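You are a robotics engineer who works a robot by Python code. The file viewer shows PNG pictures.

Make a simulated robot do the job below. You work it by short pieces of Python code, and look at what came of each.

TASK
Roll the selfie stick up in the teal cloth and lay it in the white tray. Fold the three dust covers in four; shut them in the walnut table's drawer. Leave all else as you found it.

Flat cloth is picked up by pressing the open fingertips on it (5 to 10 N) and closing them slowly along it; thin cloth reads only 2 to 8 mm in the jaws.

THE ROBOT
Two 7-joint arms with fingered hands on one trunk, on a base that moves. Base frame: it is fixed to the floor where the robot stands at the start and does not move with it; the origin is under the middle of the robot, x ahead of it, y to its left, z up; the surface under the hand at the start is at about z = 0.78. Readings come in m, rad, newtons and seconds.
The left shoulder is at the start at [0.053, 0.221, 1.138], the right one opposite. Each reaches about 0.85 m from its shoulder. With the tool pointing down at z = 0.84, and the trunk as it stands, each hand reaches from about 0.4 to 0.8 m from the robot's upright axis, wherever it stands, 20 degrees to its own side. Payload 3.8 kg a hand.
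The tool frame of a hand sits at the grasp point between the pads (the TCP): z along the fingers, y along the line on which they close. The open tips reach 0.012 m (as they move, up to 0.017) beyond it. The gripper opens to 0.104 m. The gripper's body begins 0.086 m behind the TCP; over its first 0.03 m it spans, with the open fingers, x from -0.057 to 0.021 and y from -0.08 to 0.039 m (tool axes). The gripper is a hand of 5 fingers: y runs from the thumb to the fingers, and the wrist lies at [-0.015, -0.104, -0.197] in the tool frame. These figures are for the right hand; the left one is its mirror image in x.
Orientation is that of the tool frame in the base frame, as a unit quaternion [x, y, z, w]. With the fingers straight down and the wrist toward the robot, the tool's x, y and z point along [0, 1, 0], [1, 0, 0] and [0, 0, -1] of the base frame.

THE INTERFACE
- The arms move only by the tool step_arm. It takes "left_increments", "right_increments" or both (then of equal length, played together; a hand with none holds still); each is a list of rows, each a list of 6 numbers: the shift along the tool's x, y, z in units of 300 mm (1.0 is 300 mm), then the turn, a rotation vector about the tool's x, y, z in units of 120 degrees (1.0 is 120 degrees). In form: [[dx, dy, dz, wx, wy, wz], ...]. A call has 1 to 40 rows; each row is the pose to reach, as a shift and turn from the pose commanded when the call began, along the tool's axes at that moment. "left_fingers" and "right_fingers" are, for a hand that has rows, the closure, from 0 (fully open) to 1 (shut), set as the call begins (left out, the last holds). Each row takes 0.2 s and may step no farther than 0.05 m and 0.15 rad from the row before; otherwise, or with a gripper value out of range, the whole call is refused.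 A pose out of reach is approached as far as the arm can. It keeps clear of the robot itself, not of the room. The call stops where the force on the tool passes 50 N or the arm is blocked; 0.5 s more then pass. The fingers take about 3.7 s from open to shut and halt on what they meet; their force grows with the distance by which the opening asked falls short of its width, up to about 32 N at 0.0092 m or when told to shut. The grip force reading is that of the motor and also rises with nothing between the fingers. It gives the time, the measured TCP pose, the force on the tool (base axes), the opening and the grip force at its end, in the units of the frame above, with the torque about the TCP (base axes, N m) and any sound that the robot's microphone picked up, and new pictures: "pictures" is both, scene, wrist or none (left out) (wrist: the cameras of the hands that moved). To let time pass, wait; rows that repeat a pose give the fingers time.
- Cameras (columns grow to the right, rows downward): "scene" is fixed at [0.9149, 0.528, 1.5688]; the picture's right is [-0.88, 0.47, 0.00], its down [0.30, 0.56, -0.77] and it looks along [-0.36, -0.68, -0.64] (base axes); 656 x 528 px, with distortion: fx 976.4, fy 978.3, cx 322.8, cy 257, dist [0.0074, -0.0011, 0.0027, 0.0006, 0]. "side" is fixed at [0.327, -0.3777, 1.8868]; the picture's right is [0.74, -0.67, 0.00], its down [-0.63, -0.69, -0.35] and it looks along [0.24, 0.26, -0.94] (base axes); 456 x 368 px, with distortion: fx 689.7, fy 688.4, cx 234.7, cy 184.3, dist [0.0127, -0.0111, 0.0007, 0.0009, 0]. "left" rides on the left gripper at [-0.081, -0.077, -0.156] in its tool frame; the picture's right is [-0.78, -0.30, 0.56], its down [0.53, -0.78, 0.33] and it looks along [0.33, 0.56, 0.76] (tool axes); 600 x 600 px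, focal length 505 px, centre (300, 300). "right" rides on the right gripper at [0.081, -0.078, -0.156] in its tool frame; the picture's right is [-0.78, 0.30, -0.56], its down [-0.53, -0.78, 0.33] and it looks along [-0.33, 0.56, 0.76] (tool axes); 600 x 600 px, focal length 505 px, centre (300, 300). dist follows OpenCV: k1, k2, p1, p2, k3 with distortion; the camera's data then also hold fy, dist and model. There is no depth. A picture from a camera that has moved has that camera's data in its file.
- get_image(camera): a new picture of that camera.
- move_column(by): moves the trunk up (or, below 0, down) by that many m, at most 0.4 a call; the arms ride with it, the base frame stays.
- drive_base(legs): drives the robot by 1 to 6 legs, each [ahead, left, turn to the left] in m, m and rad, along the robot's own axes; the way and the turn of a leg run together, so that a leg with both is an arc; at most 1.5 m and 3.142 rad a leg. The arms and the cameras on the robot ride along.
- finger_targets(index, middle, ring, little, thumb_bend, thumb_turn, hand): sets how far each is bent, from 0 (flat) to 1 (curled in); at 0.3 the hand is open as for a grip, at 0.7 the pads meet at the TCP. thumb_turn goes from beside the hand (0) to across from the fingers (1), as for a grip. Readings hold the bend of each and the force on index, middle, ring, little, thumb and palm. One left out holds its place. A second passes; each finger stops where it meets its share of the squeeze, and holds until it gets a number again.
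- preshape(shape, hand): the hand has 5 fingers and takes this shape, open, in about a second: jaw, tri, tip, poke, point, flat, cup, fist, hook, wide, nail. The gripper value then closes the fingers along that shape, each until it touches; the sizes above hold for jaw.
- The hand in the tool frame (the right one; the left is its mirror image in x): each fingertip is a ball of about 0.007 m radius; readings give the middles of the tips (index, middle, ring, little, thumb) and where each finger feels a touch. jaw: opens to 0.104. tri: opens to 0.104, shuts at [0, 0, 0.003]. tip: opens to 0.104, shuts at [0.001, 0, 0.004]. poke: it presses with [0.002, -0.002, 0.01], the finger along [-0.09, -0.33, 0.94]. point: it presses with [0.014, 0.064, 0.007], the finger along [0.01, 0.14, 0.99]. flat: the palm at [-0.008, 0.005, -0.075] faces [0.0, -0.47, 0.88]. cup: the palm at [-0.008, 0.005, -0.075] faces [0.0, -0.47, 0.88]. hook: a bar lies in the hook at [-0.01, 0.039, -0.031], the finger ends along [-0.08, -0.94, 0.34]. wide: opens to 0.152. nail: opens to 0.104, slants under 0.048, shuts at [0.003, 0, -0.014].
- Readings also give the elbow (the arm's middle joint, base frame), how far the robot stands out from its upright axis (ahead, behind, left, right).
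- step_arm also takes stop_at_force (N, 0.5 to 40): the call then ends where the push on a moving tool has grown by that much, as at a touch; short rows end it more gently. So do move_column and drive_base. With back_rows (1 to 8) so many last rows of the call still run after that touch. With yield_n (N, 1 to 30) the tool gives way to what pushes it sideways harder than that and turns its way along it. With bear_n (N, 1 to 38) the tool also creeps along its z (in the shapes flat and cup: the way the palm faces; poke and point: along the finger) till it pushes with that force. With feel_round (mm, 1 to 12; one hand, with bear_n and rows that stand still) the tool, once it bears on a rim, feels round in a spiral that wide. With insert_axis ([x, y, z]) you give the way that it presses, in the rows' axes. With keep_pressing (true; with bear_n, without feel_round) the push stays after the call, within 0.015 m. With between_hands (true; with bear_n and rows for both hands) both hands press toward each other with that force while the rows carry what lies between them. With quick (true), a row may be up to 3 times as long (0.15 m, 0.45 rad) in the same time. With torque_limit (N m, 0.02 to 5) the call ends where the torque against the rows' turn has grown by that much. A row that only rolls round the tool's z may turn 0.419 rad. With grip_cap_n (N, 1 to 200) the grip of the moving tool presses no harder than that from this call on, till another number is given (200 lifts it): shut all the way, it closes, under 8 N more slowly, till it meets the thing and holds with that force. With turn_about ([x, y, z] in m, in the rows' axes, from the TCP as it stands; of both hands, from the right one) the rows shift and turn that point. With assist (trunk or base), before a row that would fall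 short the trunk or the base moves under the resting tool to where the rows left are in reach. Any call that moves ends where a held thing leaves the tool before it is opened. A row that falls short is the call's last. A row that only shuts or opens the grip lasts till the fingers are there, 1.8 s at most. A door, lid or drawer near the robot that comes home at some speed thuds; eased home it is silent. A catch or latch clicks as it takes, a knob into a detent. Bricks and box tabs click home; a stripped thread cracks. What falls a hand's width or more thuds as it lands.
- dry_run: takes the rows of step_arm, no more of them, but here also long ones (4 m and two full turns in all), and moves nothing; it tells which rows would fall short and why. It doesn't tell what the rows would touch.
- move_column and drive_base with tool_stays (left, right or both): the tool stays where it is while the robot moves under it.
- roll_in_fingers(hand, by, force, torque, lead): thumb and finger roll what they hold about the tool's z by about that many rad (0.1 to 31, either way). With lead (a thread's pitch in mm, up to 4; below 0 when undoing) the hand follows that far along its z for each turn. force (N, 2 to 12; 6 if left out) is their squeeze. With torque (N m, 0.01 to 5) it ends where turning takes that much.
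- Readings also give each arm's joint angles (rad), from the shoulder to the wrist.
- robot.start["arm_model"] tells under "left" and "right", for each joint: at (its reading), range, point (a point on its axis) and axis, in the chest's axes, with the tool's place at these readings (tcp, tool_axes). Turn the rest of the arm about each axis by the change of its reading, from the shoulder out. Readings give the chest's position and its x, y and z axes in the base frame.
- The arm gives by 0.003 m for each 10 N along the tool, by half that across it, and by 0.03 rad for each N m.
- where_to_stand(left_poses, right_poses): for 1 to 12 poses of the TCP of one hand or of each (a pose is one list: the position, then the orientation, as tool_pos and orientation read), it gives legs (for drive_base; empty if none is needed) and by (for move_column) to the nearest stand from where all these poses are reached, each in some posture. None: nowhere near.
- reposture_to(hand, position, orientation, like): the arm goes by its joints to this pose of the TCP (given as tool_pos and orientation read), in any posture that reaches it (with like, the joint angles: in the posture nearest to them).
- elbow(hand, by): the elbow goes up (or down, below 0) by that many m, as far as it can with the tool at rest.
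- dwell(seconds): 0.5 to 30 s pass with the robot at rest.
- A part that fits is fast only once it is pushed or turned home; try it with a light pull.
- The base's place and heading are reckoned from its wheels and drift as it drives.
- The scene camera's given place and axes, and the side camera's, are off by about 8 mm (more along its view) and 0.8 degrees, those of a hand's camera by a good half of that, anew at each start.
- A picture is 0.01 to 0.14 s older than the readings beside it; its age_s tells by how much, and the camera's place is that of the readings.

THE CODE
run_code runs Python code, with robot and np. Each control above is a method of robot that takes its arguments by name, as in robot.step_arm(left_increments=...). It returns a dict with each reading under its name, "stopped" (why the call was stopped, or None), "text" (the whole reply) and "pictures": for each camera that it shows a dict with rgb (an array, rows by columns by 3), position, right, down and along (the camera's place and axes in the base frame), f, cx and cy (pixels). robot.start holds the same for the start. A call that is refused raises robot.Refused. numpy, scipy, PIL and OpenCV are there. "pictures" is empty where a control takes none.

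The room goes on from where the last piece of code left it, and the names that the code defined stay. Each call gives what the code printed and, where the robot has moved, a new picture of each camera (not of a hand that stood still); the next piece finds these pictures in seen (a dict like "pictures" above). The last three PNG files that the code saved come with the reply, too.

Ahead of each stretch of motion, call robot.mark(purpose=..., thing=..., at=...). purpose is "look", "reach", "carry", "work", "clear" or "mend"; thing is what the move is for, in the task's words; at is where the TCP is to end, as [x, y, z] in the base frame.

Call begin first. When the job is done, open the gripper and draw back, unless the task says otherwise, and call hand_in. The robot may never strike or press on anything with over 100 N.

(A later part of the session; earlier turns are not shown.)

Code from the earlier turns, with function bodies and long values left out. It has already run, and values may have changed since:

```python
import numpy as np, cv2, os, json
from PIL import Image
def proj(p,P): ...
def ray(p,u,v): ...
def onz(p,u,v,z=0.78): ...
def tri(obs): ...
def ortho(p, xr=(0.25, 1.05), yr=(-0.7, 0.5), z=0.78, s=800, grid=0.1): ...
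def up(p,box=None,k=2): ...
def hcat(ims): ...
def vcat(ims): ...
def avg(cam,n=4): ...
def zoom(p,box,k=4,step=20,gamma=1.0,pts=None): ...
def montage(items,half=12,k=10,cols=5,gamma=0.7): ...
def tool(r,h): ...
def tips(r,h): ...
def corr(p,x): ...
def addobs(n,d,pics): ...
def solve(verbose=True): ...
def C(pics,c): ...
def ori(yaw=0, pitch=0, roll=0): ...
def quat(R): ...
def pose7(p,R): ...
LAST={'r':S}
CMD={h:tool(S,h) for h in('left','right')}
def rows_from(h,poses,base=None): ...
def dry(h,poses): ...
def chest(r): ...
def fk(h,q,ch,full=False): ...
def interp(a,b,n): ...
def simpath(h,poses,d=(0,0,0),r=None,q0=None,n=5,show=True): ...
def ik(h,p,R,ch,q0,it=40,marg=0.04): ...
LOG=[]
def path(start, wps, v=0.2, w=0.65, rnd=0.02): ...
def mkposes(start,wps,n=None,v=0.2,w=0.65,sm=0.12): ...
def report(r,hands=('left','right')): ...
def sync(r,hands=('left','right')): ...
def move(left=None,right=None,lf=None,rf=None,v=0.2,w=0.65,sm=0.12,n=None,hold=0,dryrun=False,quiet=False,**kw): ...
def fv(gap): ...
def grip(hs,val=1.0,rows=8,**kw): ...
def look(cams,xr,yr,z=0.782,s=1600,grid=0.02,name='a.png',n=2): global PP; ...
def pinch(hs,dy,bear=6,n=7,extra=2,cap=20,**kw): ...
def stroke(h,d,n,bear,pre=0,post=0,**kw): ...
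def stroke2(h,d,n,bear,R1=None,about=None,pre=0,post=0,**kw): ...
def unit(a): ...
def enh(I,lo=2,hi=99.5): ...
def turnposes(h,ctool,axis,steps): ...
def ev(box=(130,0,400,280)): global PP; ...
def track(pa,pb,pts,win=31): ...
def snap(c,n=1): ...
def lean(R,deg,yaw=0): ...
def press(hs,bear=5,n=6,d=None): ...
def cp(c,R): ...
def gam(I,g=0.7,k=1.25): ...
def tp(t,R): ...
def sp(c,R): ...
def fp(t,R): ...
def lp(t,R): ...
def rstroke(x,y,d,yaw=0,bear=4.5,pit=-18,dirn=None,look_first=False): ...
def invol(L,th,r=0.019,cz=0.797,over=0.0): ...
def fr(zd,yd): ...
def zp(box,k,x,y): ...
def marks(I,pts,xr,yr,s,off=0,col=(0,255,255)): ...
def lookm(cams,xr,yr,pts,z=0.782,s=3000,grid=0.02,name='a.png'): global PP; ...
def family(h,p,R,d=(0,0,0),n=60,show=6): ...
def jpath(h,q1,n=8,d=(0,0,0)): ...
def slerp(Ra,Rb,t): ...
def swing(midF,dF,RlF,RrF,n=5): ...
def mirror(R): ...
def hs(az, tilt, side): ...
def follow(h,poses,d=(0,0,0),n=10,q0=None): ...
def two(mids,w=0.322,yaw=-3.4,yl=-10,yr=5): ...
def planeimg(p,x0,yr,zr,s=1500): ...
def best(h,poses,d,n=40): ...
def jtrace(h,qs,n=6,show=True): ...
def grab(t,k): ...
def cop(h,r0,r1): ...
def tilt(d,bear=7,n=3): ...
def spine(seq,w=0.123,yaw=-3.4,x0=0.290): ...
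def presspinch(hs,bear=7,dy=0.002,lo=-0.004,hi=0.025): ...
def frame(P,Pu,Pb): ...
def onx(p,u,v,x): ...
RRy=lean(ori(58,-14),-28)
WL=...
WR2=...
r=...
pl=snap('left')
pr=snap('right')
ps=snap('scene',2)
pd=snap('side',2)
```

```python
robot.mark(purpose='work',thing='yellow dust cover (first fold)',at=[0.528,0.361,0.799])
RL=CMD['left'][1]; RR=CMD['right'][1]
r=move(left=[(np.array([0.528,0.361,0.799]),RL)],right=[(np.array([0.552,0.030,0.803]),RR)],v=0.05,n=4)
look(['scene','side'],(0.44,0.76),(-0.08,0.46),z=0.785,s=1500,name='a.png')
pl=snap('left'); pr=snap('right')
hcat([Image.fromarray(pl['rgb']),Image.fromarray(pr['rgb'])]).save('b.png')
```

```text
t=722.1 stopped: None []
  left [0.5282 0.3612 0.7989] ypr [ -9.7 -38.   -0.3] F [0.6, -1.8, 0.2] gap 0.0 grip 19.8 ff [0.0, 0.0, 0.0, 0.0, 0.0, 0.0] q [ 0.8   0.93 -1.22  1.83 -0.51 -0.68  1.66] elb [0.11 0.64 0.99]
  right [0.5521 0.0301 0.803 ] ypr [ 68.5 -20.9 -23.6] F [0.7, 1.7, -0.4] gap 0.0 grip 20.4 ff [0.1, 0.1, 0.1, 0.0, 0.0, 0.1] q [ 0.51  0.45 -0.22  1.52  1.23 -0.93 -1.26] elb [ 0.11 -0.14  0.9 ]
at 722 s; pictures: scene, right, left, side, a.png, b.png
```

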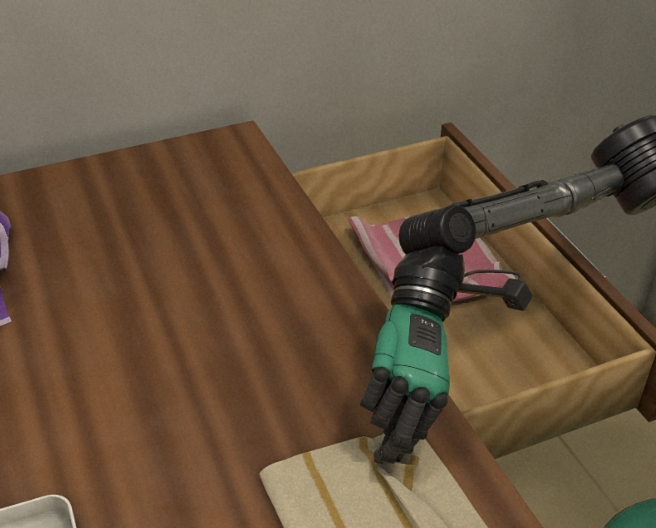

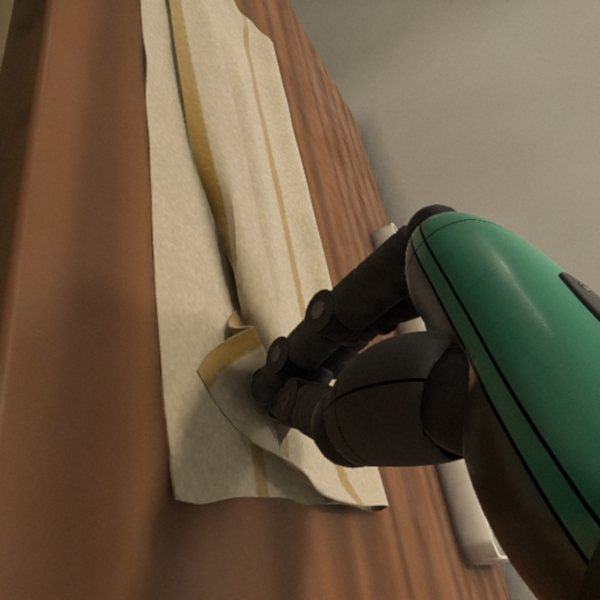

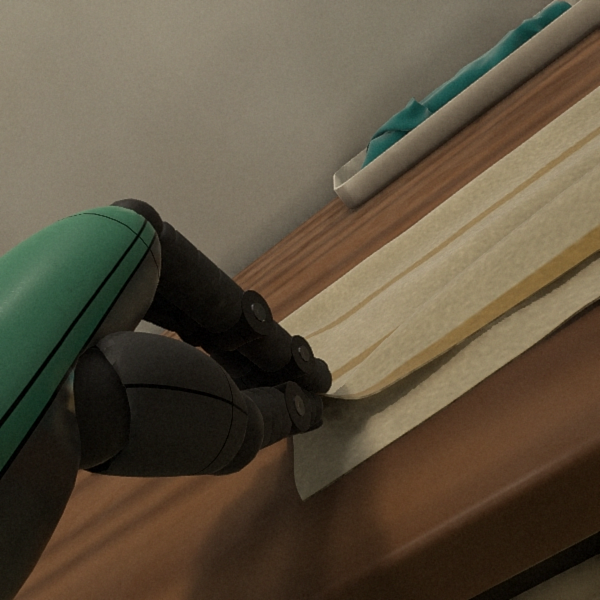

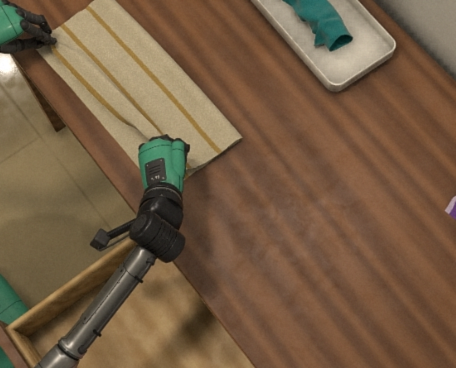

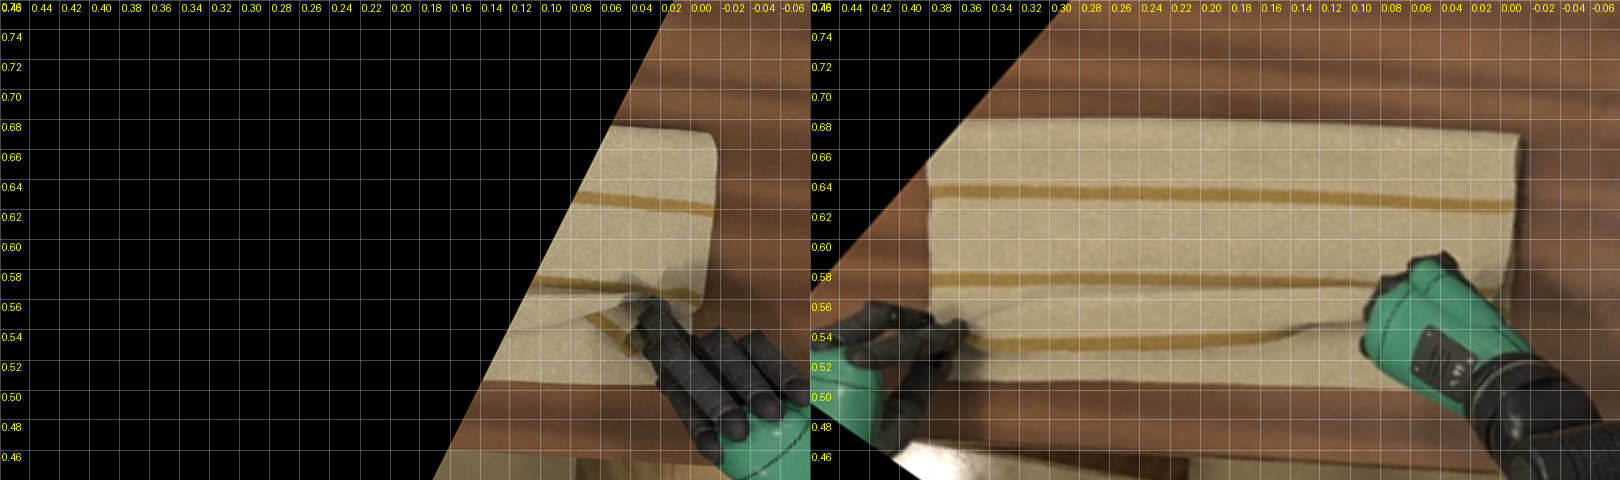

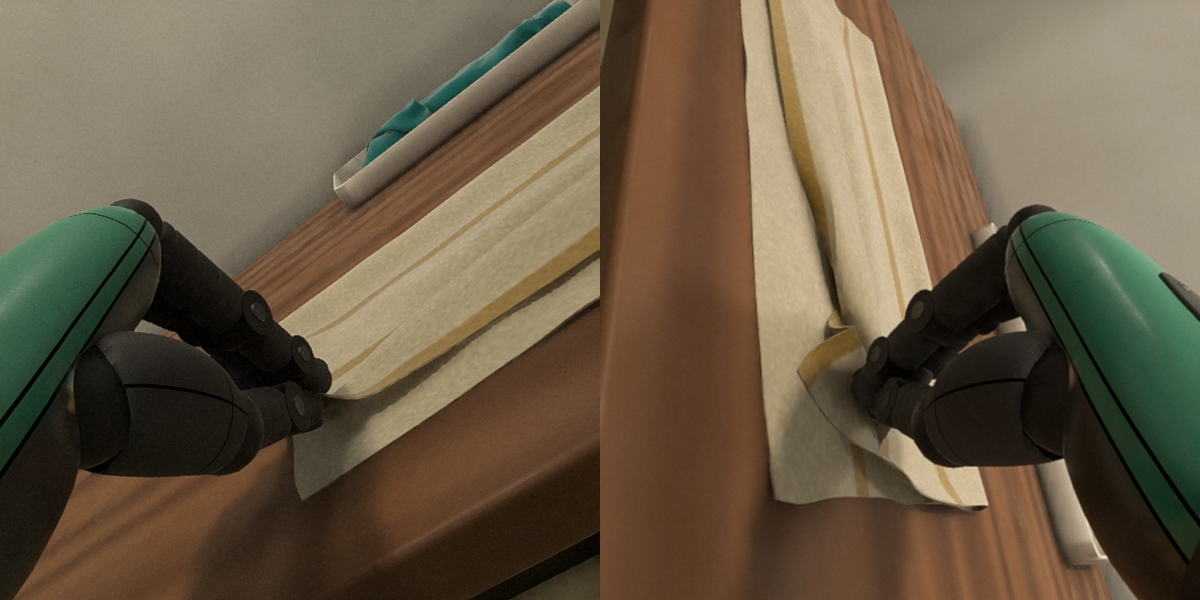

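```python
r=move(left=[(np.array([0.518,0.362,0.800]),RL)],right=[(np.array([0.546,0.022,0.800]),RR)],v=0.04,n=3,quiet=True)
robot.mark(purpose='clear',thing='yellow dust cover',at=[0.47,0.38,0.83])
r=move(left=[(np.array([0.516,0.362,0.804]),RL)],right=[(np.array([0.546,0.022,0.803]),RR)],lf=fv(0.022),rf=fv(0.026),n=2,hold=3)
pl=snap('left'); pr=snap('right')
hcat([Image.fromarray(pl['rgb']),Image.fromarray(pr['rgb'])]).save('b.png')
```

```text
t=724.5 stopped: None []
  left [0.5168 0.3621 0.8041] ypr [ -9.7 -38.   -0.2] F [0.4, -0.5, 0.1] gap 0.0229 grip 0.0 ff [0.1, 0.0, 0.0, 0.0, 0.0, 0.0] q [ 0.79  0.96 -1.21  1.89 -0.5  -0.71  1.65] elb [0.1  0.64 0.99]
  right [0.5459 0.0217 0.8033] ypr [ 68.5 -20.8 -23.6] F [0.8, -0.1, -0.3] gap 0.0267 grip 0.1 ff [0.0, 0.1, 0.1, 0.0, 0.1, 0.1] q [ 0.48  0.47 -0.2   1.54  1.24 -0.94 -1.26] elb [ 0.1  -0.15  0.9 ]
at 725 s; pictures: scene, right, left, side, b.png
```

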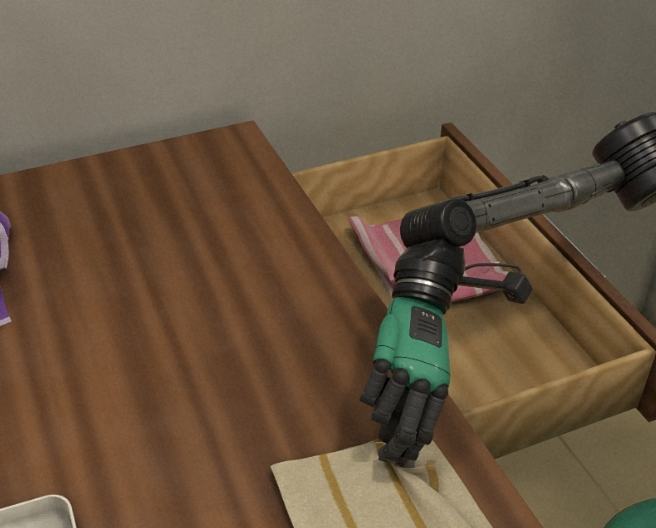

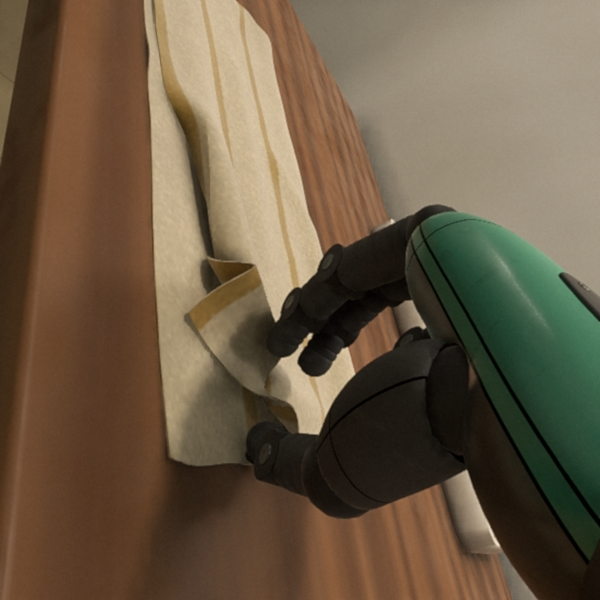

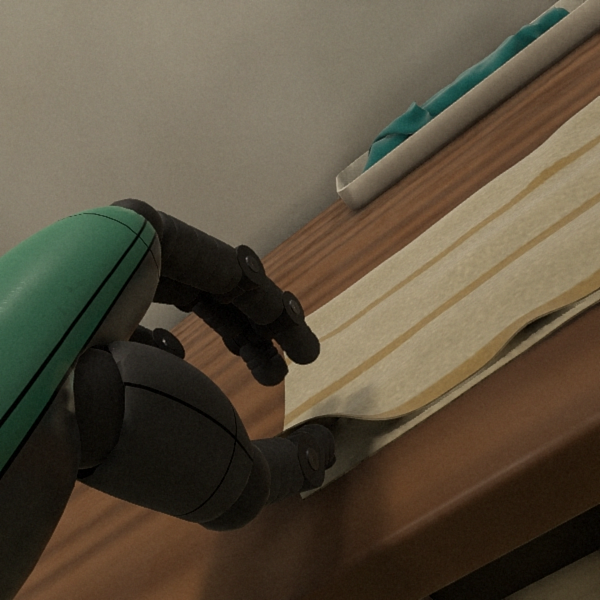

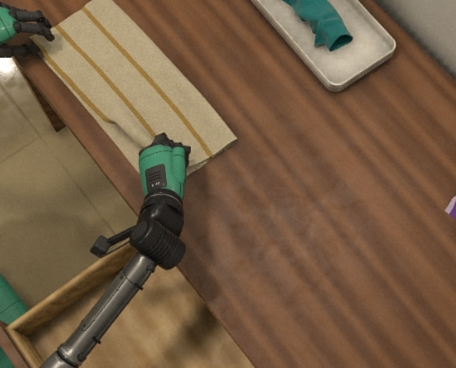

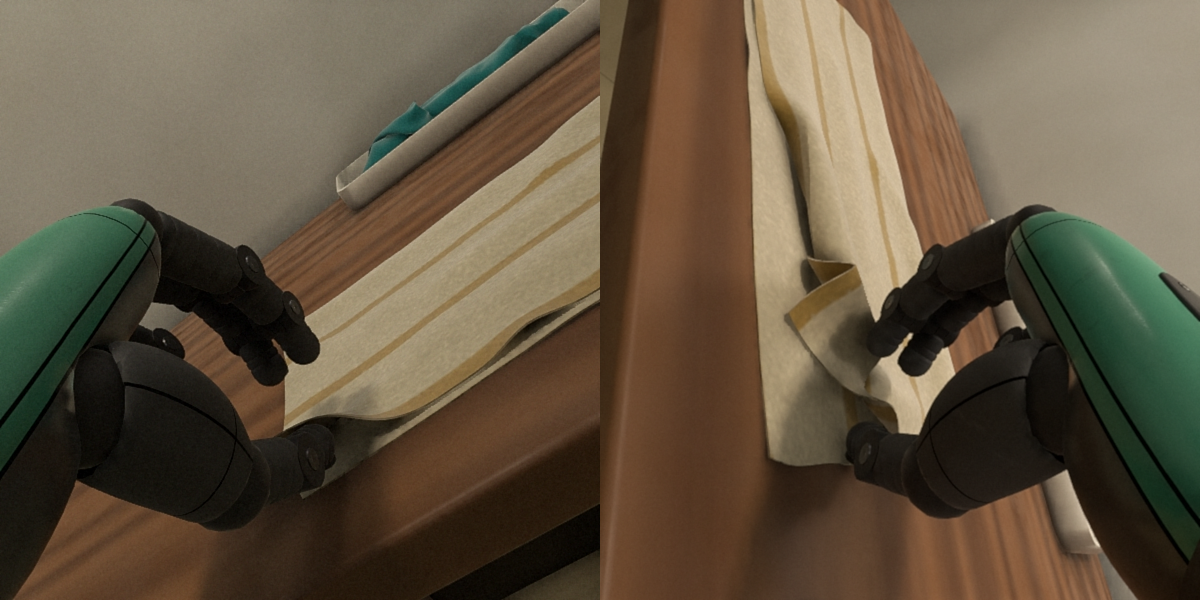

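```python
ps=snap('scene',3)
hcat([zoom(ps,(340,400,480,528),k=6,step=20,gamma=0.8),zoom(pr,(140,220,380,480),k=3,step=20,gamma=0.8)]).save('a.png')
print(tips(LAST['r'],'right'))
for uv in [(185,315),(197,333),(254,264),(208,258),(265,393),(295,425),(169,459)]:
    print(uv,[onz(pr,*uv,z).round(4) for z in (0.783,0.79,0.80)])
```

```text
[[ 0.5474  0.0434  0.8046]
 [ 0.5617  0.0359  0.8102]
 [ 0.5361 -0.005   0.8585]
 [ 0.5412 -0.0121  0.8677]
 [ 0.5402  0.0041  0.7933]]
(185, 315) [array([0.5139, 0.0521, 0.783 ]), array([0.5043, 0.0462, 0.79  ]), array([0.4906, 0.0377, 0.8   ])]
(197, 333) [array([0.52  , 0.0467, 0.783 ]), array([0.51  , 0.0411, 0.79  ]), array([0.4957, 0.0332, 0.8   ])]
(254, 264) [array([0.5761, 0.1022, 0.783 ]), array([0.5621, 0.0927, 0.79  ]), array([0.5422, 0.0792, 0.8   ])]
(208, 258) [array([0.5341, 0.0863, 0.783 ]), array([0.5231, 0.0779, 0.79  ]), array([0.5074, 0.0659, 0.8   ])]
(265, 393) [array([0.5646, 0.0315, 0.783 ]), array([0.5514, 0.027 , 0.79  ]), array([0.5326, 0.0205, 0.8   ])]
(295, 425) [array([0.5881, 0.0204, 0.783 ]), array([0.5732, 0.0166, 0.79  ]), array([0.5521, 0.0113, 0.8   ])]
(169, 459) [array([ 0.4991, -0.0003,  0.783 ]), array([ 0.4905, -0.0025,  0.79  ]), array([ 0.4783, -0.0058,  0.8   ])]
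at 725 s; pictures: a.png
```

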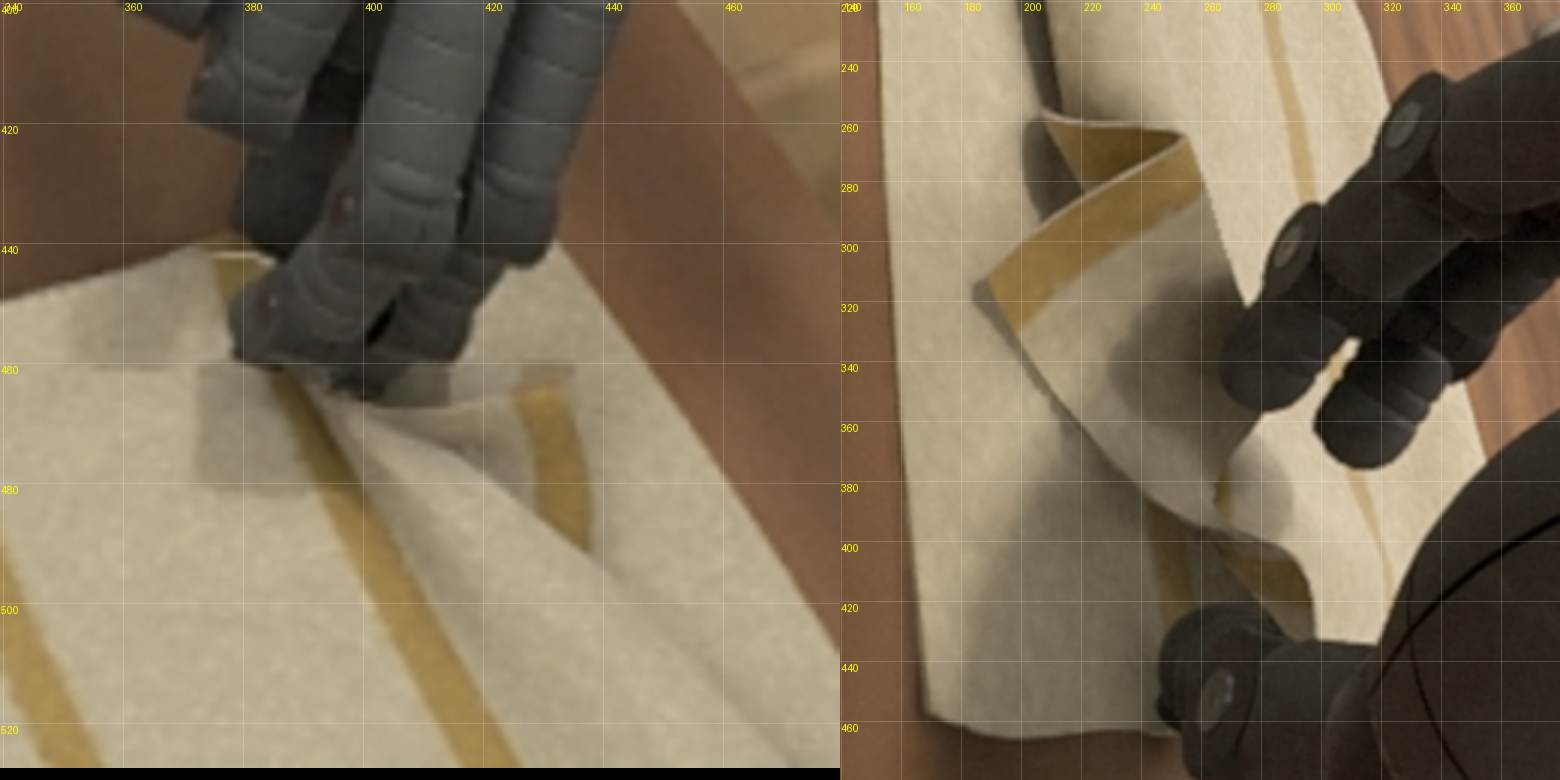

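```python
import re
def g(t,k):
    m=re.search('^'+re.escape(k)+r': (.*)$',t,re.M); return m.group(1) if m else None
for i,t in enumerate(LOG):
    c=g(t,'clock')
    if c and 520<float(c)<640:
        print(i,c,'L',g(t,'left_tool_pos'),g(t,'left_joint angles'),'R',g(t,'right_tool_pos'),g(t,'right_joint angles'),g(t,'robot x, y, heading'))
```

```text
201 524.6 L [0.7117, -0.0602, 1.1663] [1.574, 0.716, -1.121, 2.142, 0.661, -0.845, 0.93] R [0.6668, -0.1316, 0.8827] [0.031, 0.974, -0.243, 2.063, 1.564, -0.478, 1.021] [0.1983, 0.0026, -0.005]
202 526.1 L [0.7116, -0.0603, 1.1664] [1.574, 0.716, -1.121, 2.142, 0.66, -0.845, 0.93] R [0.6718, -0.0843, 0.8735] [0.148, 0.871, -0.394, 2.061, 1.281, -0.473, 1.234] [0.1983, 0.0026, -0.005]
203 529.9 L [0.7117, -0.0602, 1.1662] [1.573, 0.716, -1.121, 2.142, 0.66, -0.845, 0.93] R [0.6719, -0.0846, 0.8737] [0.147, 0.873, -0.394, 2.061, 1.283, -0.473, 1.232] [0.1983, 0.0026, -0.005]
204 533.9 L [0.7114, 0.1201, 1.0967] [1.377, 1.236, -1.052, 2.421, 0.541, -0.925, 1.11] R [0.7105, -0.1799, 1.1] [0.752, 1.114, -0.375, 2.461, 0.501, -1.131, 0.909] [0.1983, 0.0026, -0.005]
205 538.9 L [0.7012, -0.0197, 0.9462] [0.876, 0.885, -1.059, 2.131, 0.421, -0.552, 2.098] R [0.73, -0.1299, 1.2193] [1.161, 0.944, -0.424, 2.189, 1.0, -1.014, 0.499] [0.1983, 0.0026, -0.005]
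206 541.1 L [0.7013, -0.0196, 0.9463] [0.876, 0.885, -1.059, 2.131, 0.422, -0.553, 2.098] R [0.7304, -0.13, 1.2197] [1.161, 0.942, -0.424, 2.187, 1.0, -1.014, 0.497] [0.1983, 0.0026, -0.005]
207 543.6 L [0.6888, 0.0395, 0.9217] [0.773, 1.086, -1.026, 2.162, 0.449, -0.367, 2.084] R [0.7304, -0.13, 1.2198] [1.161, 0.942, -0.424, 2.187, 1.0, -1.014, 0.497] [0.1983, 0.0026, -0.005]
208 551.1 L [0.6652, 0.0905, 0.9859] [-0.124, 0.093, -0.618, 2.162, -1.091, -1.164, 2.347] R [0.7639, -0.0294, 1.3063] [1.934, 0.178, -1.407, 1.51, 0.55, -2.014, 1.641] [0.1983, 0.0026, -0.005]
209 555.3 L [0.7212, 0.0426, 0.9931] [0.103, 0.195, -0.693, 1.962, -1.021, -1.007, 2.59] R [0.7638, -0.0297, 1.3063] [1.948, 0.18, -1.422, 1.51, 0.567, -2.007, 1.653] [0.1983, 0.0026, -0.005]
210 557.2 L [0.7739, 0.0358, 0.9898] [0.244, 0.133, -0.665, 1.777, -0.977, -0.958, 2.602] R [0.7639, -0.0297, 1.3062] [1.948, 0.18, -1.421, 1.51, 0.569, -2.007, 1.651] [0.1983, 0.0026, -0.005]
211 560.5 L [0.7736, 0.0356, 0.9896] [0.244, 0.133, -0.665, 1.777, -0.977, -0.958, 2.602] R [0.7639, -0.0297, 1.3062] [1.948, 0.18, -1.421, 1.51, 0.569, -2.007, 1.651] [0.1983, 0.0026, -0.005]
212 564.2 L [0.7677, 0.3316, 1.172] [0.754, 1.518, -0.611, 2.033, 0.77, -0.456, 0.824] R [0.749, 0.0091, 1.1711] [1.756, 0.545, -1.628, 2.033, 0.319, -1.386, 1.571] [0.1983, 0.0026, -0.005]
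213 575.5 L [0.785, 0.3505, 0.9386] [1.147, 0.393, -0.595, 0.326, 1.998, -0.374, -1.374] R [0.7654, 0.0299, 0.9399] [1.339, -0.089, -1.761, 0.529, 0.01, -0.529, 1.726] [0.0015, 0.0001, -0.004]
214 578.4 L [0.5888, 0.3631, 0.8246] [0.6, 1.073, -1.131, 1.365, 1.573, 0.325, -0.321] R [0.5775, 0.0414, 0.8249] [1.103, 0.223, -1.864, 1.33, -0.375, -1.138, 1.988] [0.0015, 0.0001, -0.004]
215 579.9 L [0.5759, 0.363, 0.7989] [0.572, 1.045, -1.159, 1.319, 1.496, 0.38, -0.25] R [0.5648, 0.0414, 0.803] [1.054, 0.208, -1.874, 1.297, -0.422, -1.145, 2.023] [0.0015, 0.0001, -0.004]
216 581.4 L [0.5759, 0.3631, 0.7991] [0.574, 1.047, -1.161, 1.319, 1.494, 0.38, -0.248] R [0.5648, 0.0413, 0.8032] [1.054, 0.209, -1.874, 1.297, -0.422, -1.145, 2.021] [0.0015, 0.0001, -0.004]
217 583.5 L [0.5051, 0.363, 0.869] [0.705, 1.438, -1.258, 1.794, 2.447, 0.154, -1.072] R [0.4848, 0.0014, 0.8733] [1.176, 0.475, -1.745, 1.878, 0.042, -1.389, 1.716] [0.0015, 0.0001, -0.004]
218 588.5 L [0.5817, 0.5145, 0.869] [0.709, 1.438, -1.26, 1.794, 2.45, 0.154, -1.072] R [0.3341, -0.2357, 0.8143] [0.812, 1.733, -2.126, 2.171, -1.276, -0.993, 2.571] [0.0753, 0.1522, 0.002]
219 592.8 L [0.6401, 0.3596, 0.9704] [1.967, 0.791, -2.293, 1.58, 2.496, -0.386, -0.855] R [0.3349, -0.2498, 0.8358] [0.777, 1.719, -2.164, 1.901, -1.527, -1.251, 2.915] [0.0771, 0.2217, -0.004]
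220 596.3 L [0.6399, 0.36, 0.88] [1.26, 0.974, -1.211, 1.714, 1.59, -0.791, -0.384] R [0.3952, -0.2567, 0.7006] [0.284, 1.503, -1.573, 1.686, -1.463, -1.335, 2.944] [0.0771, 0.2217, -0.004]
221 597.5 L [0.6399, 0.36, 0.8799] [1.26, 0.974, -1.211, 1.714, 1.59, -0.791, -0.384] R [0.406, -0.2574, 0.6896] [0.297, 1.461, -1.559, 1.634, -1.461, -1.309, 2.951] [0.0772, 0.2217, -0.004]
222 600.3 L [0.6405, 0.3594, 0.8795] [1.26, 0.974, -1.211, 1.714, 1.59, -0.791, -0.384] R [0.4073, -0.2579, 0.688] [0.297, 1.454, -1.557, 1.627, -1.459, -1.311, 2.958] [0.0772, 0.2216, -0.004]
223 603.3 L [0.6409, 0.3592, 0.8791] [1.26, 0.974, -1.211, 1.714, 1.59, -0.789, -0.384] R [0.2621, -0.25, 0.6874] [0.052, 1.431, -1.698, 1.625, -1.511, -1.698, 2.962] [0.0772, 0.2216, -0.004]
224 605.2 L [0.6408, 0.3595, 0.8793] [1.26, 0.974, -1.211, 1.714, 1.59, -0.789, -0.384] R [0.1821, -0.2459, 0.6869] [-0.087, 1.337, -1.763, 1.52, -1.525, -1.901, 2.981] [0.0772, 0.2216, -0.004]
225 609.2 L [0.6407, 0.3589, 0.8793] [1.26, 0.974, -1.211, 1.714, 1.59, -0.789, -0.384] R [0.0979, -0.2413, 0.6871] [-0.469, 1.199, -1.499, 1.346, -1.6, -2.018, 3.014] [0.0772, 0.2216, -0.004]
226 612.2 L [0.6397, 0.3601, 0.8797] [1.26, 0.974, -1.211, 1.714, 1.59, -0.789, -0.384] R [0.0991, -0.2412, 0.6866] [-0.466, 1.196, -1.496, 1.337, -1.6, -2.016, 3.025] [0.0772, 0.2216, -0.004]
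227 616.5 L [0.6993, 0.1993, 0.829] [1.4, 0.147, -1.237, 0.733, 1.747, -1.145, -1.086] R [0.5041, -0.1274, 0.8928] [0.143, 2.251, -0.583, 2.286, -0.635, -0.101, 2.484] [0.0771, 0.2217, -0.004]
228 622.3 L [0.7014, 0.1996, 0.807] [1.388, 0.068, -1.218, 0.571, 1.761, -1.169, -1.227] R [0.5715, 0.1985, 0.8111] [0.967, 0.525, -0.925, 1.574, 1.403, -1.248, -0.799] [0.0771, 0.2217, -0.004]
229 623.3 L [0.7001, 0.2001, 0.7918] [1.372, 0.037, -1.208, 0.508, 1.761, -1.166, -1.281] R [0.5731, 0.1994, 0.7988] [0.955, 0.515, -0.932, 1.55, 1.395, -1.23, -0.822] [0.0772, 0.2216, -0.004]
230 624.9 L [0.7001, 0.1994, 0.7879] [1.374, 0.012, -1.204, 0.463, 1.758, -1.164, -1.302] R [0.5723, 0.2007, 0.7954] [0.951, 0.51, -0.937, 1.545, 1.384, -1.225, -0.822] [0.0772, 0.2217, -0.004]
231 629.7 L [0.7, 0.1969, 0.7877] [1.372, 0.003, -1.197, 0.45, 1.758, -1.162, -1.311] R [0.5727, 0.202, 0.7947] [0.948, 0.506, -0.935, 1.539, 1.384, -1.22, -0.827] [0.0771, 0.2216, -0.004]
232 631.4 L [0.7007, 0.2001, 0.8411] [1.414, 0.112, -1.183, 0.67, 1.726, -1.216, -1.15] R [0.5732, 0.2002, 0.8457] [1.011, 0.524, -0.895, 1.609, 1.415, -1.306, -0.747] [0.0772, 0.2216, -0.004]
233 633.5 L [0.7025, 0.2036, 0.8208] [1.395, 0.084, -1.18, 0.606, 1.717, -1.203, -1.203] R [0.5901, 0.2174, 0.825] [1.042, 0.438, -0.946, 1.501, 1.339, -1.285, -0.721] [0.0772, 0.2216, -0.004]
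234 634.8 L [0.7025, 0.2036, 0.8208] [1.395, 0.084, -1.18, 0.606, 1.717, -1.203, -1.203] R [0.5899, 0.2164, 0.7985] [1.005, 0.431, -0.96, 1.466, 1.321, -1.244, -0.761] [0.0772, 0.2216, -0.004]
235 636.3 L [0.702, 0.2034, 0.8209] [1.395, 0.082, -1.18, 0.604, 1.717, -1.201, -1.203] R [0.5907, 0.2168, 0.7954] [0.997, 0.429, -0.956, 1.461, 1.323, -1.232, -0.773] [0.0772, 0.2216, -0.004]
236 637.2 L [0.7022, 0.2038, 0.821] [1.395, 0.084, -1.18, 0.606, 1.717, -1.203, -1.203] R [0.5907, 0.2173, 0.795] [0.988, 0.433, -0.946, 1.461, 1.335, -1.223, -0.78] [0.0772, 0.2217, -0.004]
at 725 s; pictures: none, as the robot has not moved
```

```python
for i,t in enumerate(LOG):
    c=g(t,'clock')
    if c and 637<float(c)<680:
        print(i,c,'L',g(t,'left_tool_pos'),g(t,'left_joint angles'),'R',g(t,'right_tool_pos'),g(t,'right_joint angles'),g(t,'robot x, y, heading'))
DX=0.115
WL=[(np.array([0.478,0.368,0.808]),RL,0.08),(np.array([0.465,0.36,0.86]),ori(-25,-28)),(np.array([0.50,0.27,0.87]),ori(-65,-10)),(np.array([0.655-DX,0.185,0.845]),ori(-89,0))]
WR_=[(np.array([0.538,0.016,0.845]),RR,0.08),(np.array([0.47,0.07,0.86]),ori(80,-10,-10)),(np.array([0.53-DX,0.185,0.85]),ori(89,0))]
simpath('left',[w[:2] for w in WL]); simpath('right',[w[:2] for w in WR_])
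r=move(left=WL,right=WR_,dryrun=True)
```

```text
236 637.2 L [0.7022, 0.2038, 0.821] [1.395, 0.084, -1.18, 0.606, 1.717, -1.203, -1.203] R [0.5907, 0.2173, 0.795] [0.988, 0.433, -0.946, 1.461, 1.335, -1.223, -0.78] [0.0772, 0.2217, -0.004]
237 641.8 L [0.702, 0.2034, 0.8212] [1.395, 0.084, -1.18, 0.606, 1.717, -1.203, -1.203] R [0.5903, 0.2189, 0.7945] [0.993, 0.426, -0.951, 1.454, 1.328, -1.229, -0.777] [0.0771, 0.2216, -0.004]
238 643.7 L [0.7043, 0.2051, 0.8511] [1.428, 0.112, -1.164, 0.665, 1.707, -1.239, -1.145] R [0.5864, 0.2122, 0.8554] [1.058, 0.457, -0.901, 1.545, 1.388, -1.34, -0.737] [0.0771, 0.2216, -0.004]
239 646.2 L [0.6756, 0.203, 1.0015] [1.599, 0.274, -1.136, 1.011, 1.78, -1.361, -0.85] R [0.5495, 0.2035, 1.0053] [1.211, 0.506, -0.749, 1.752, 1.541, -1.539, -0.496] [0.0772, 0.2217, -0.004]
240 658.6 L [0.3235, -0.4596, 0.8443] [1.274, -0.344, -1.415, 0.658, 1.922, -0.403, -0.942] R [0.2007, -0.4516, 0.8477] [0.45, 1.307, -0.342, 1.775, 1.758, -1.569, -1.515] [-0.0716, 0.0283, -0.294]
241 663.4 L [0.3334, -0.2721, 0.6815] [0.744, 0.182, -1.152, 1.107, 2.054, -0.459, -1.56] R [0.2128, -0.2648, 0.6849] [0.457, 0.829, -0.82, 1.969, 0.911, -1.449, -0.986] [-0.0717, 0.0283, -0.294]
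242 665.1 L [0.3331, -0.2645, 0.6727] [0.712, 0.182, -1.117, 1.091, 2.061, -0.483, -1.614] R [0.2135, -0.2552, 0.6739] [0.463, 0.789, -0.86, 1.95, 0.843, -1.456, -0.956] [-0.0717, 0.0284, -0.294]
243 667.2 L [0.3333, -0.2643, 0.6722] [0.719, 0.183, -1.127, 1.094, 2.053, -0.476, -1.599] R [0.214, -0.2558, 0.6749] [0.463, 0.791, -0.859, 1.951, 0.845, -1.454, -0.956] [-0.0716, 0.0283, -0.294]
244 670.6 L [0.4004, -0.0023, 0.9204] [1.168, 1.271, -1.201, 2.314, 0.983, -0.653, 0.443] R [0.3602, -0.3, 0.8993] [0.506, 0.82, -0.269, 2.04, 1.093, -1.236, -0.147] [-0.0717, 0.0283, -0.294]
245 674.6 L [0.3925, 0.1183, 0.9202] [1.168, 1.269, -1.203, 2.313, 0.983, -0.653, 0.442] R [0.6248, -0.3603, 0.8151] [1.03, 0.49, -0.424, 0.935, 0.539, -1.052, 0.166] [-0.068, 0.0288, -0.044]
246 675.8 L [0.3924, 0.1183, 0.9202] [1.168, 1.269, -1.203, 2.313, 0.983, -0.653, 0.442] R [0.6295, -0.3629, 0.8011] [1.051, 0.468, -0.428, 0.85, 0.553, -1.0, 0.113] [-0.0679, 0.0288, -0.044]
247 677.5 L [0.3917, 0.1186, 0.9203] [1.166, 1.269, -1.203, 2.313, 0.983, -0.653, 0.442] R [0.6296, -0.3624, 0.7938] [1.054, 0.457, -0.428, 0.819, 0.553, -0.979, 0.105] [-0.0679, 0.0288, -0.042]
248 678.6 L [0.3918, 0.1186, 0.9204] [1.168, 1.269, -1.203, 2.313, 0.983, -0.653, 0.442] R [0.6309, -0.3626, 0.7941] [1.068, 0.45, -0.429, 0.796, 0.553, -0.981, 0.098] [-0.0679, 0.0288, -0.042]
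   left [0.478 0.368 0.808] err 0.000 0.00 (max 0.000 0.00) q [ 0.69  1.05 -1.17  2.03 -0.55 -0.75  1.67] elbow [0.08 0.66 1.  ] wrist [0.28 0.42 0.9 ]
   left [0.465 0.36  0.86 ] err 0.000 0.00 (max 0.000 0.00) q [ 1.01  1.22 -1.28  2.12  0.15 -0.5   1.17] elbow [0.08 0.69 1.06] wrist [0.3  0.45 0.99]
   left [0.5  0.27 0.87] err 0.000 0.00 (max 0.000 0.00) q [ 1.53  0.8  -1.57  1.58  1.84 -0.69 -0.57] elbow [0.21 0.61 1.09] wrist [0.46 0.4  1.05]
   left [0.54  0.185 0.845] err 0.000 0.00 (max 0.000 0.00) q [ 1.47  0.21 -1.38  0.84  1.86 -1.16 -1.08] elbow [0.27 0.45 1.07] wrist [0.55 0.29 1.04]
   right [0.538 0.016 0.845] err 0.000 0.00 (max 0.000 0.00) q [ 0.49  0.53 -0.19  1.65  1.23 -0.99 -1.15] elbow [ 0.1  -0.16  0.91] wrist [ 0.42 -0.11  0.98]
   right [0.47 0.07 0.86] err 0.000 0.00 (max 0.000 0.00) q [ 0.67  0.59 -0.39  1.7   1.31 -1.32 -0.97] elbow [ 0.13 -0.17  0.93] wrist [ 0.43 -0.06  1.04]
   right [0.415 0.185 0.85 ] err 0.000 0.00 (max 0.000 0.00) q [ 0.91  0.44 -0.77  1.66  1.28 -1.43 -0.72] elbow [ 0.19 -0.13  0.96] wrist [0.43 0.08 1.05]
17 rows; every row is in reach
left
at 725 s; pictures: scene, side
```

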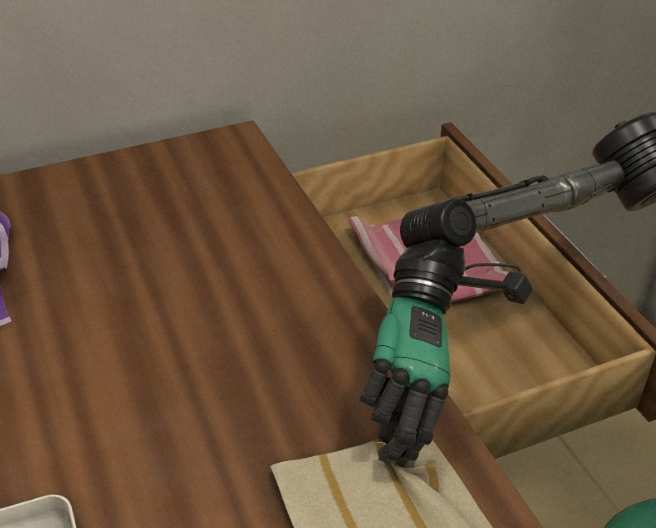

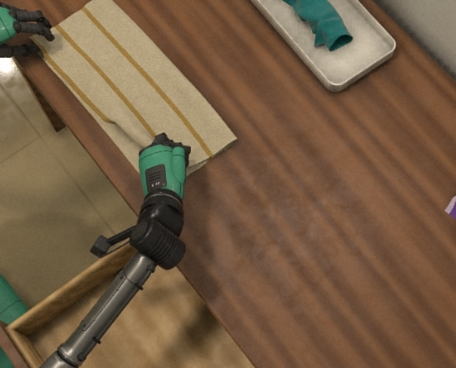

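```python
robot.mark(purpose='reach',thing='yellow dust cover (middle of the strip)',at=[0.655,0.185,0.845])
r=move(left=WL,right=WR_)
look(['side'],(0.44,0.76),(-0.08,0.46),z=0.785,s=2000,name='a.png')
```

```text
t=728.4 stopped: None []
  left [0.5401 0.1859 0.8451] ypr [-89.1   0.    0. ] F [0.2, -0.3, 0.4] gap 0.0229 grip 0.1 ff [0.0, 0.0, 0.1, 0.0, 0.0, 0.0] q [ 1.58  0.22 -1.63  0.84  2.11 -1.07 -1.13] elb [0.27 0.46 1.1 ]
  right [0.4155 0.185  0.8503] ypr [89.   0.3 -0.1] F [0.3, 0.2, -0.2] gap 0.0267 grip 0.1 ff [0.1, 0.1, 0.0, 0.0, 0.1, 0.0] q [ 0.82  0.33 -0.62  1.66  1.14 -1.56 -0.76] elb [ 0.18 -0.1   0.93]
at 728 s; pictures: scene, right, left, side, a.png
```

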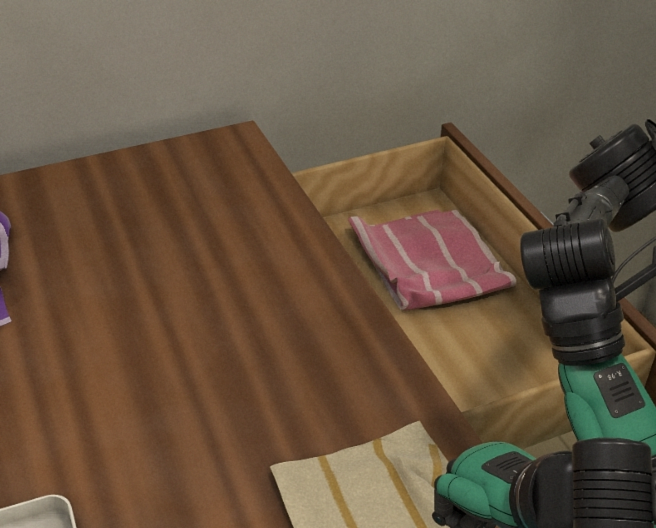

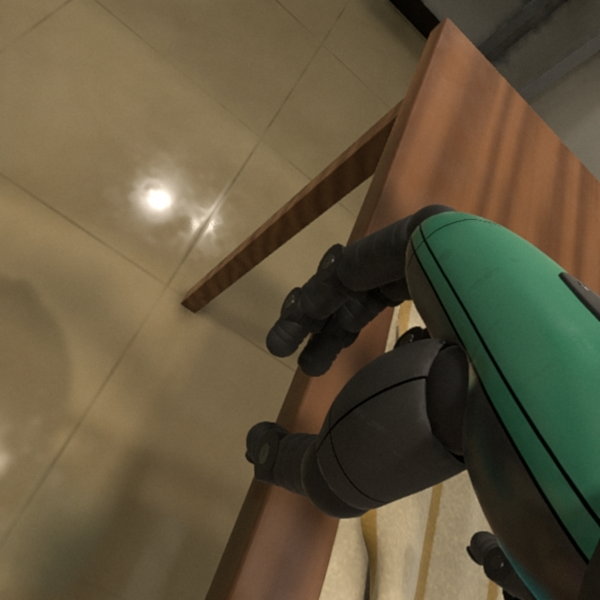

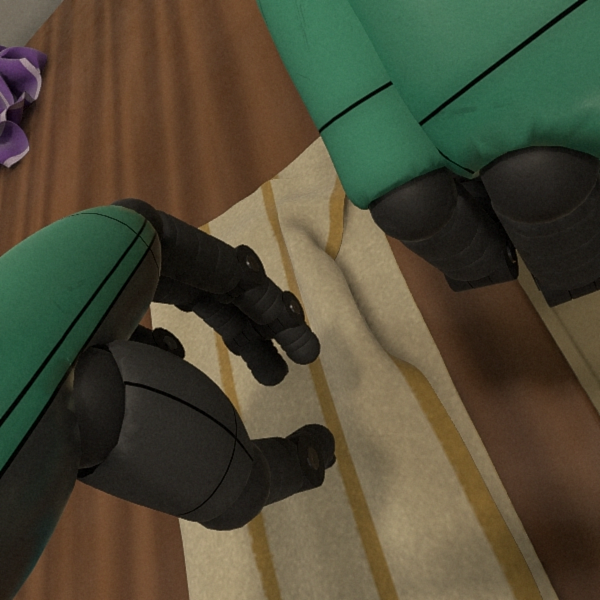

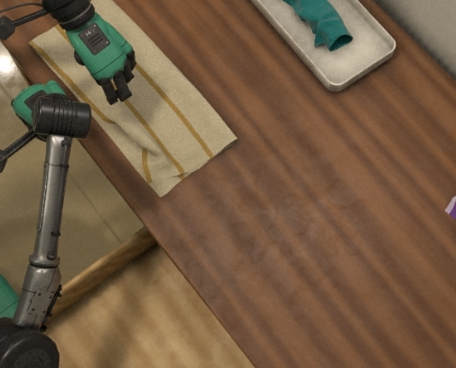

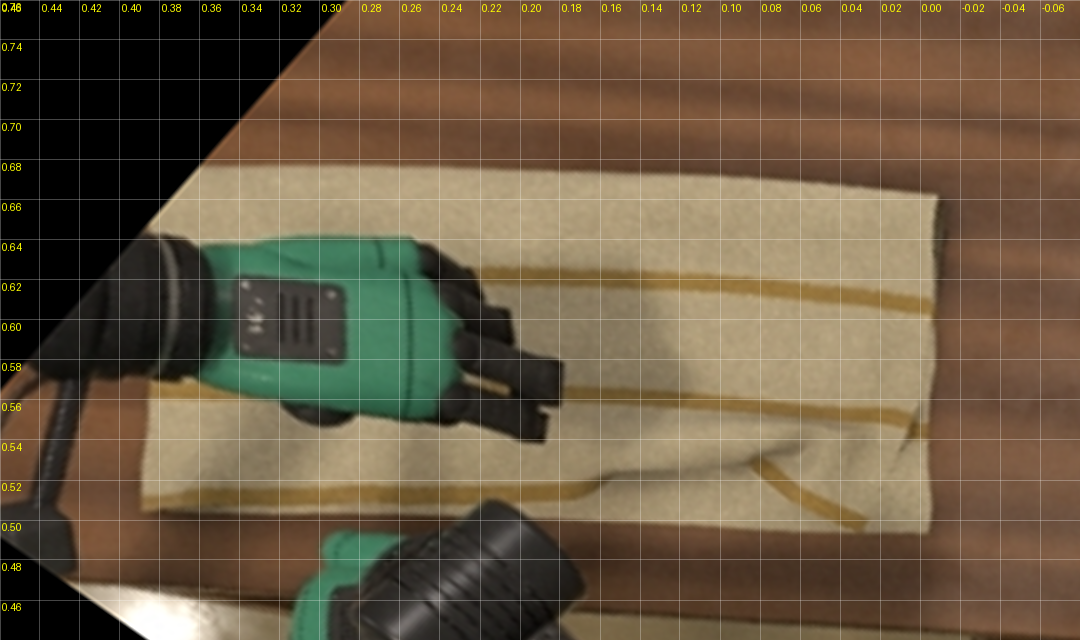

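```python
r=robot.drive_base(legs=[[DX,0.006,-0.007]]); LAST['r']=r; sync(r); report(r); print(g(r['text'],'robot x, y, heading'))
pts=[CMD['left'][0],CMD['right'][0]]
lookm(['left','right','side'],(0.46,0.72),(-0.04,0.42),pts,z=0.785,s=1200,name='a.png')
```

```text
t=730.4 stopped: None []
  left [0.6544 0.1888 0.8445] ypr [-89.3   0.   -0.1] F [0.3, -0.5, 0.1] gap 0.0229 grip 0.0 ff [0.0, 0.0, 0.0, 0.0, 0.1, 0.0] q [ 1.58  0.22 -1.63  0.84  2.11 -1.07 -1.12] elb [0.39 0.46 1.1 ]
  right [0.5294 0.1882 0.8491] ypr [88.7  0.3 -0.1] F [0.6, 0.3, 0.0] gap 0.0267 grip 0.1 ff [0.0, 0.1, 0.0, 0.1, 0.1, 0.0] q [ 0.81  0.33 -0.62  1.67  1.14 -1.56 -0.76] elb [ 0.29 -0.1   0.93]
[0.0461, 0.205, -0.002]
at 730 s; pictures: scene, right, left, side, a.png
```

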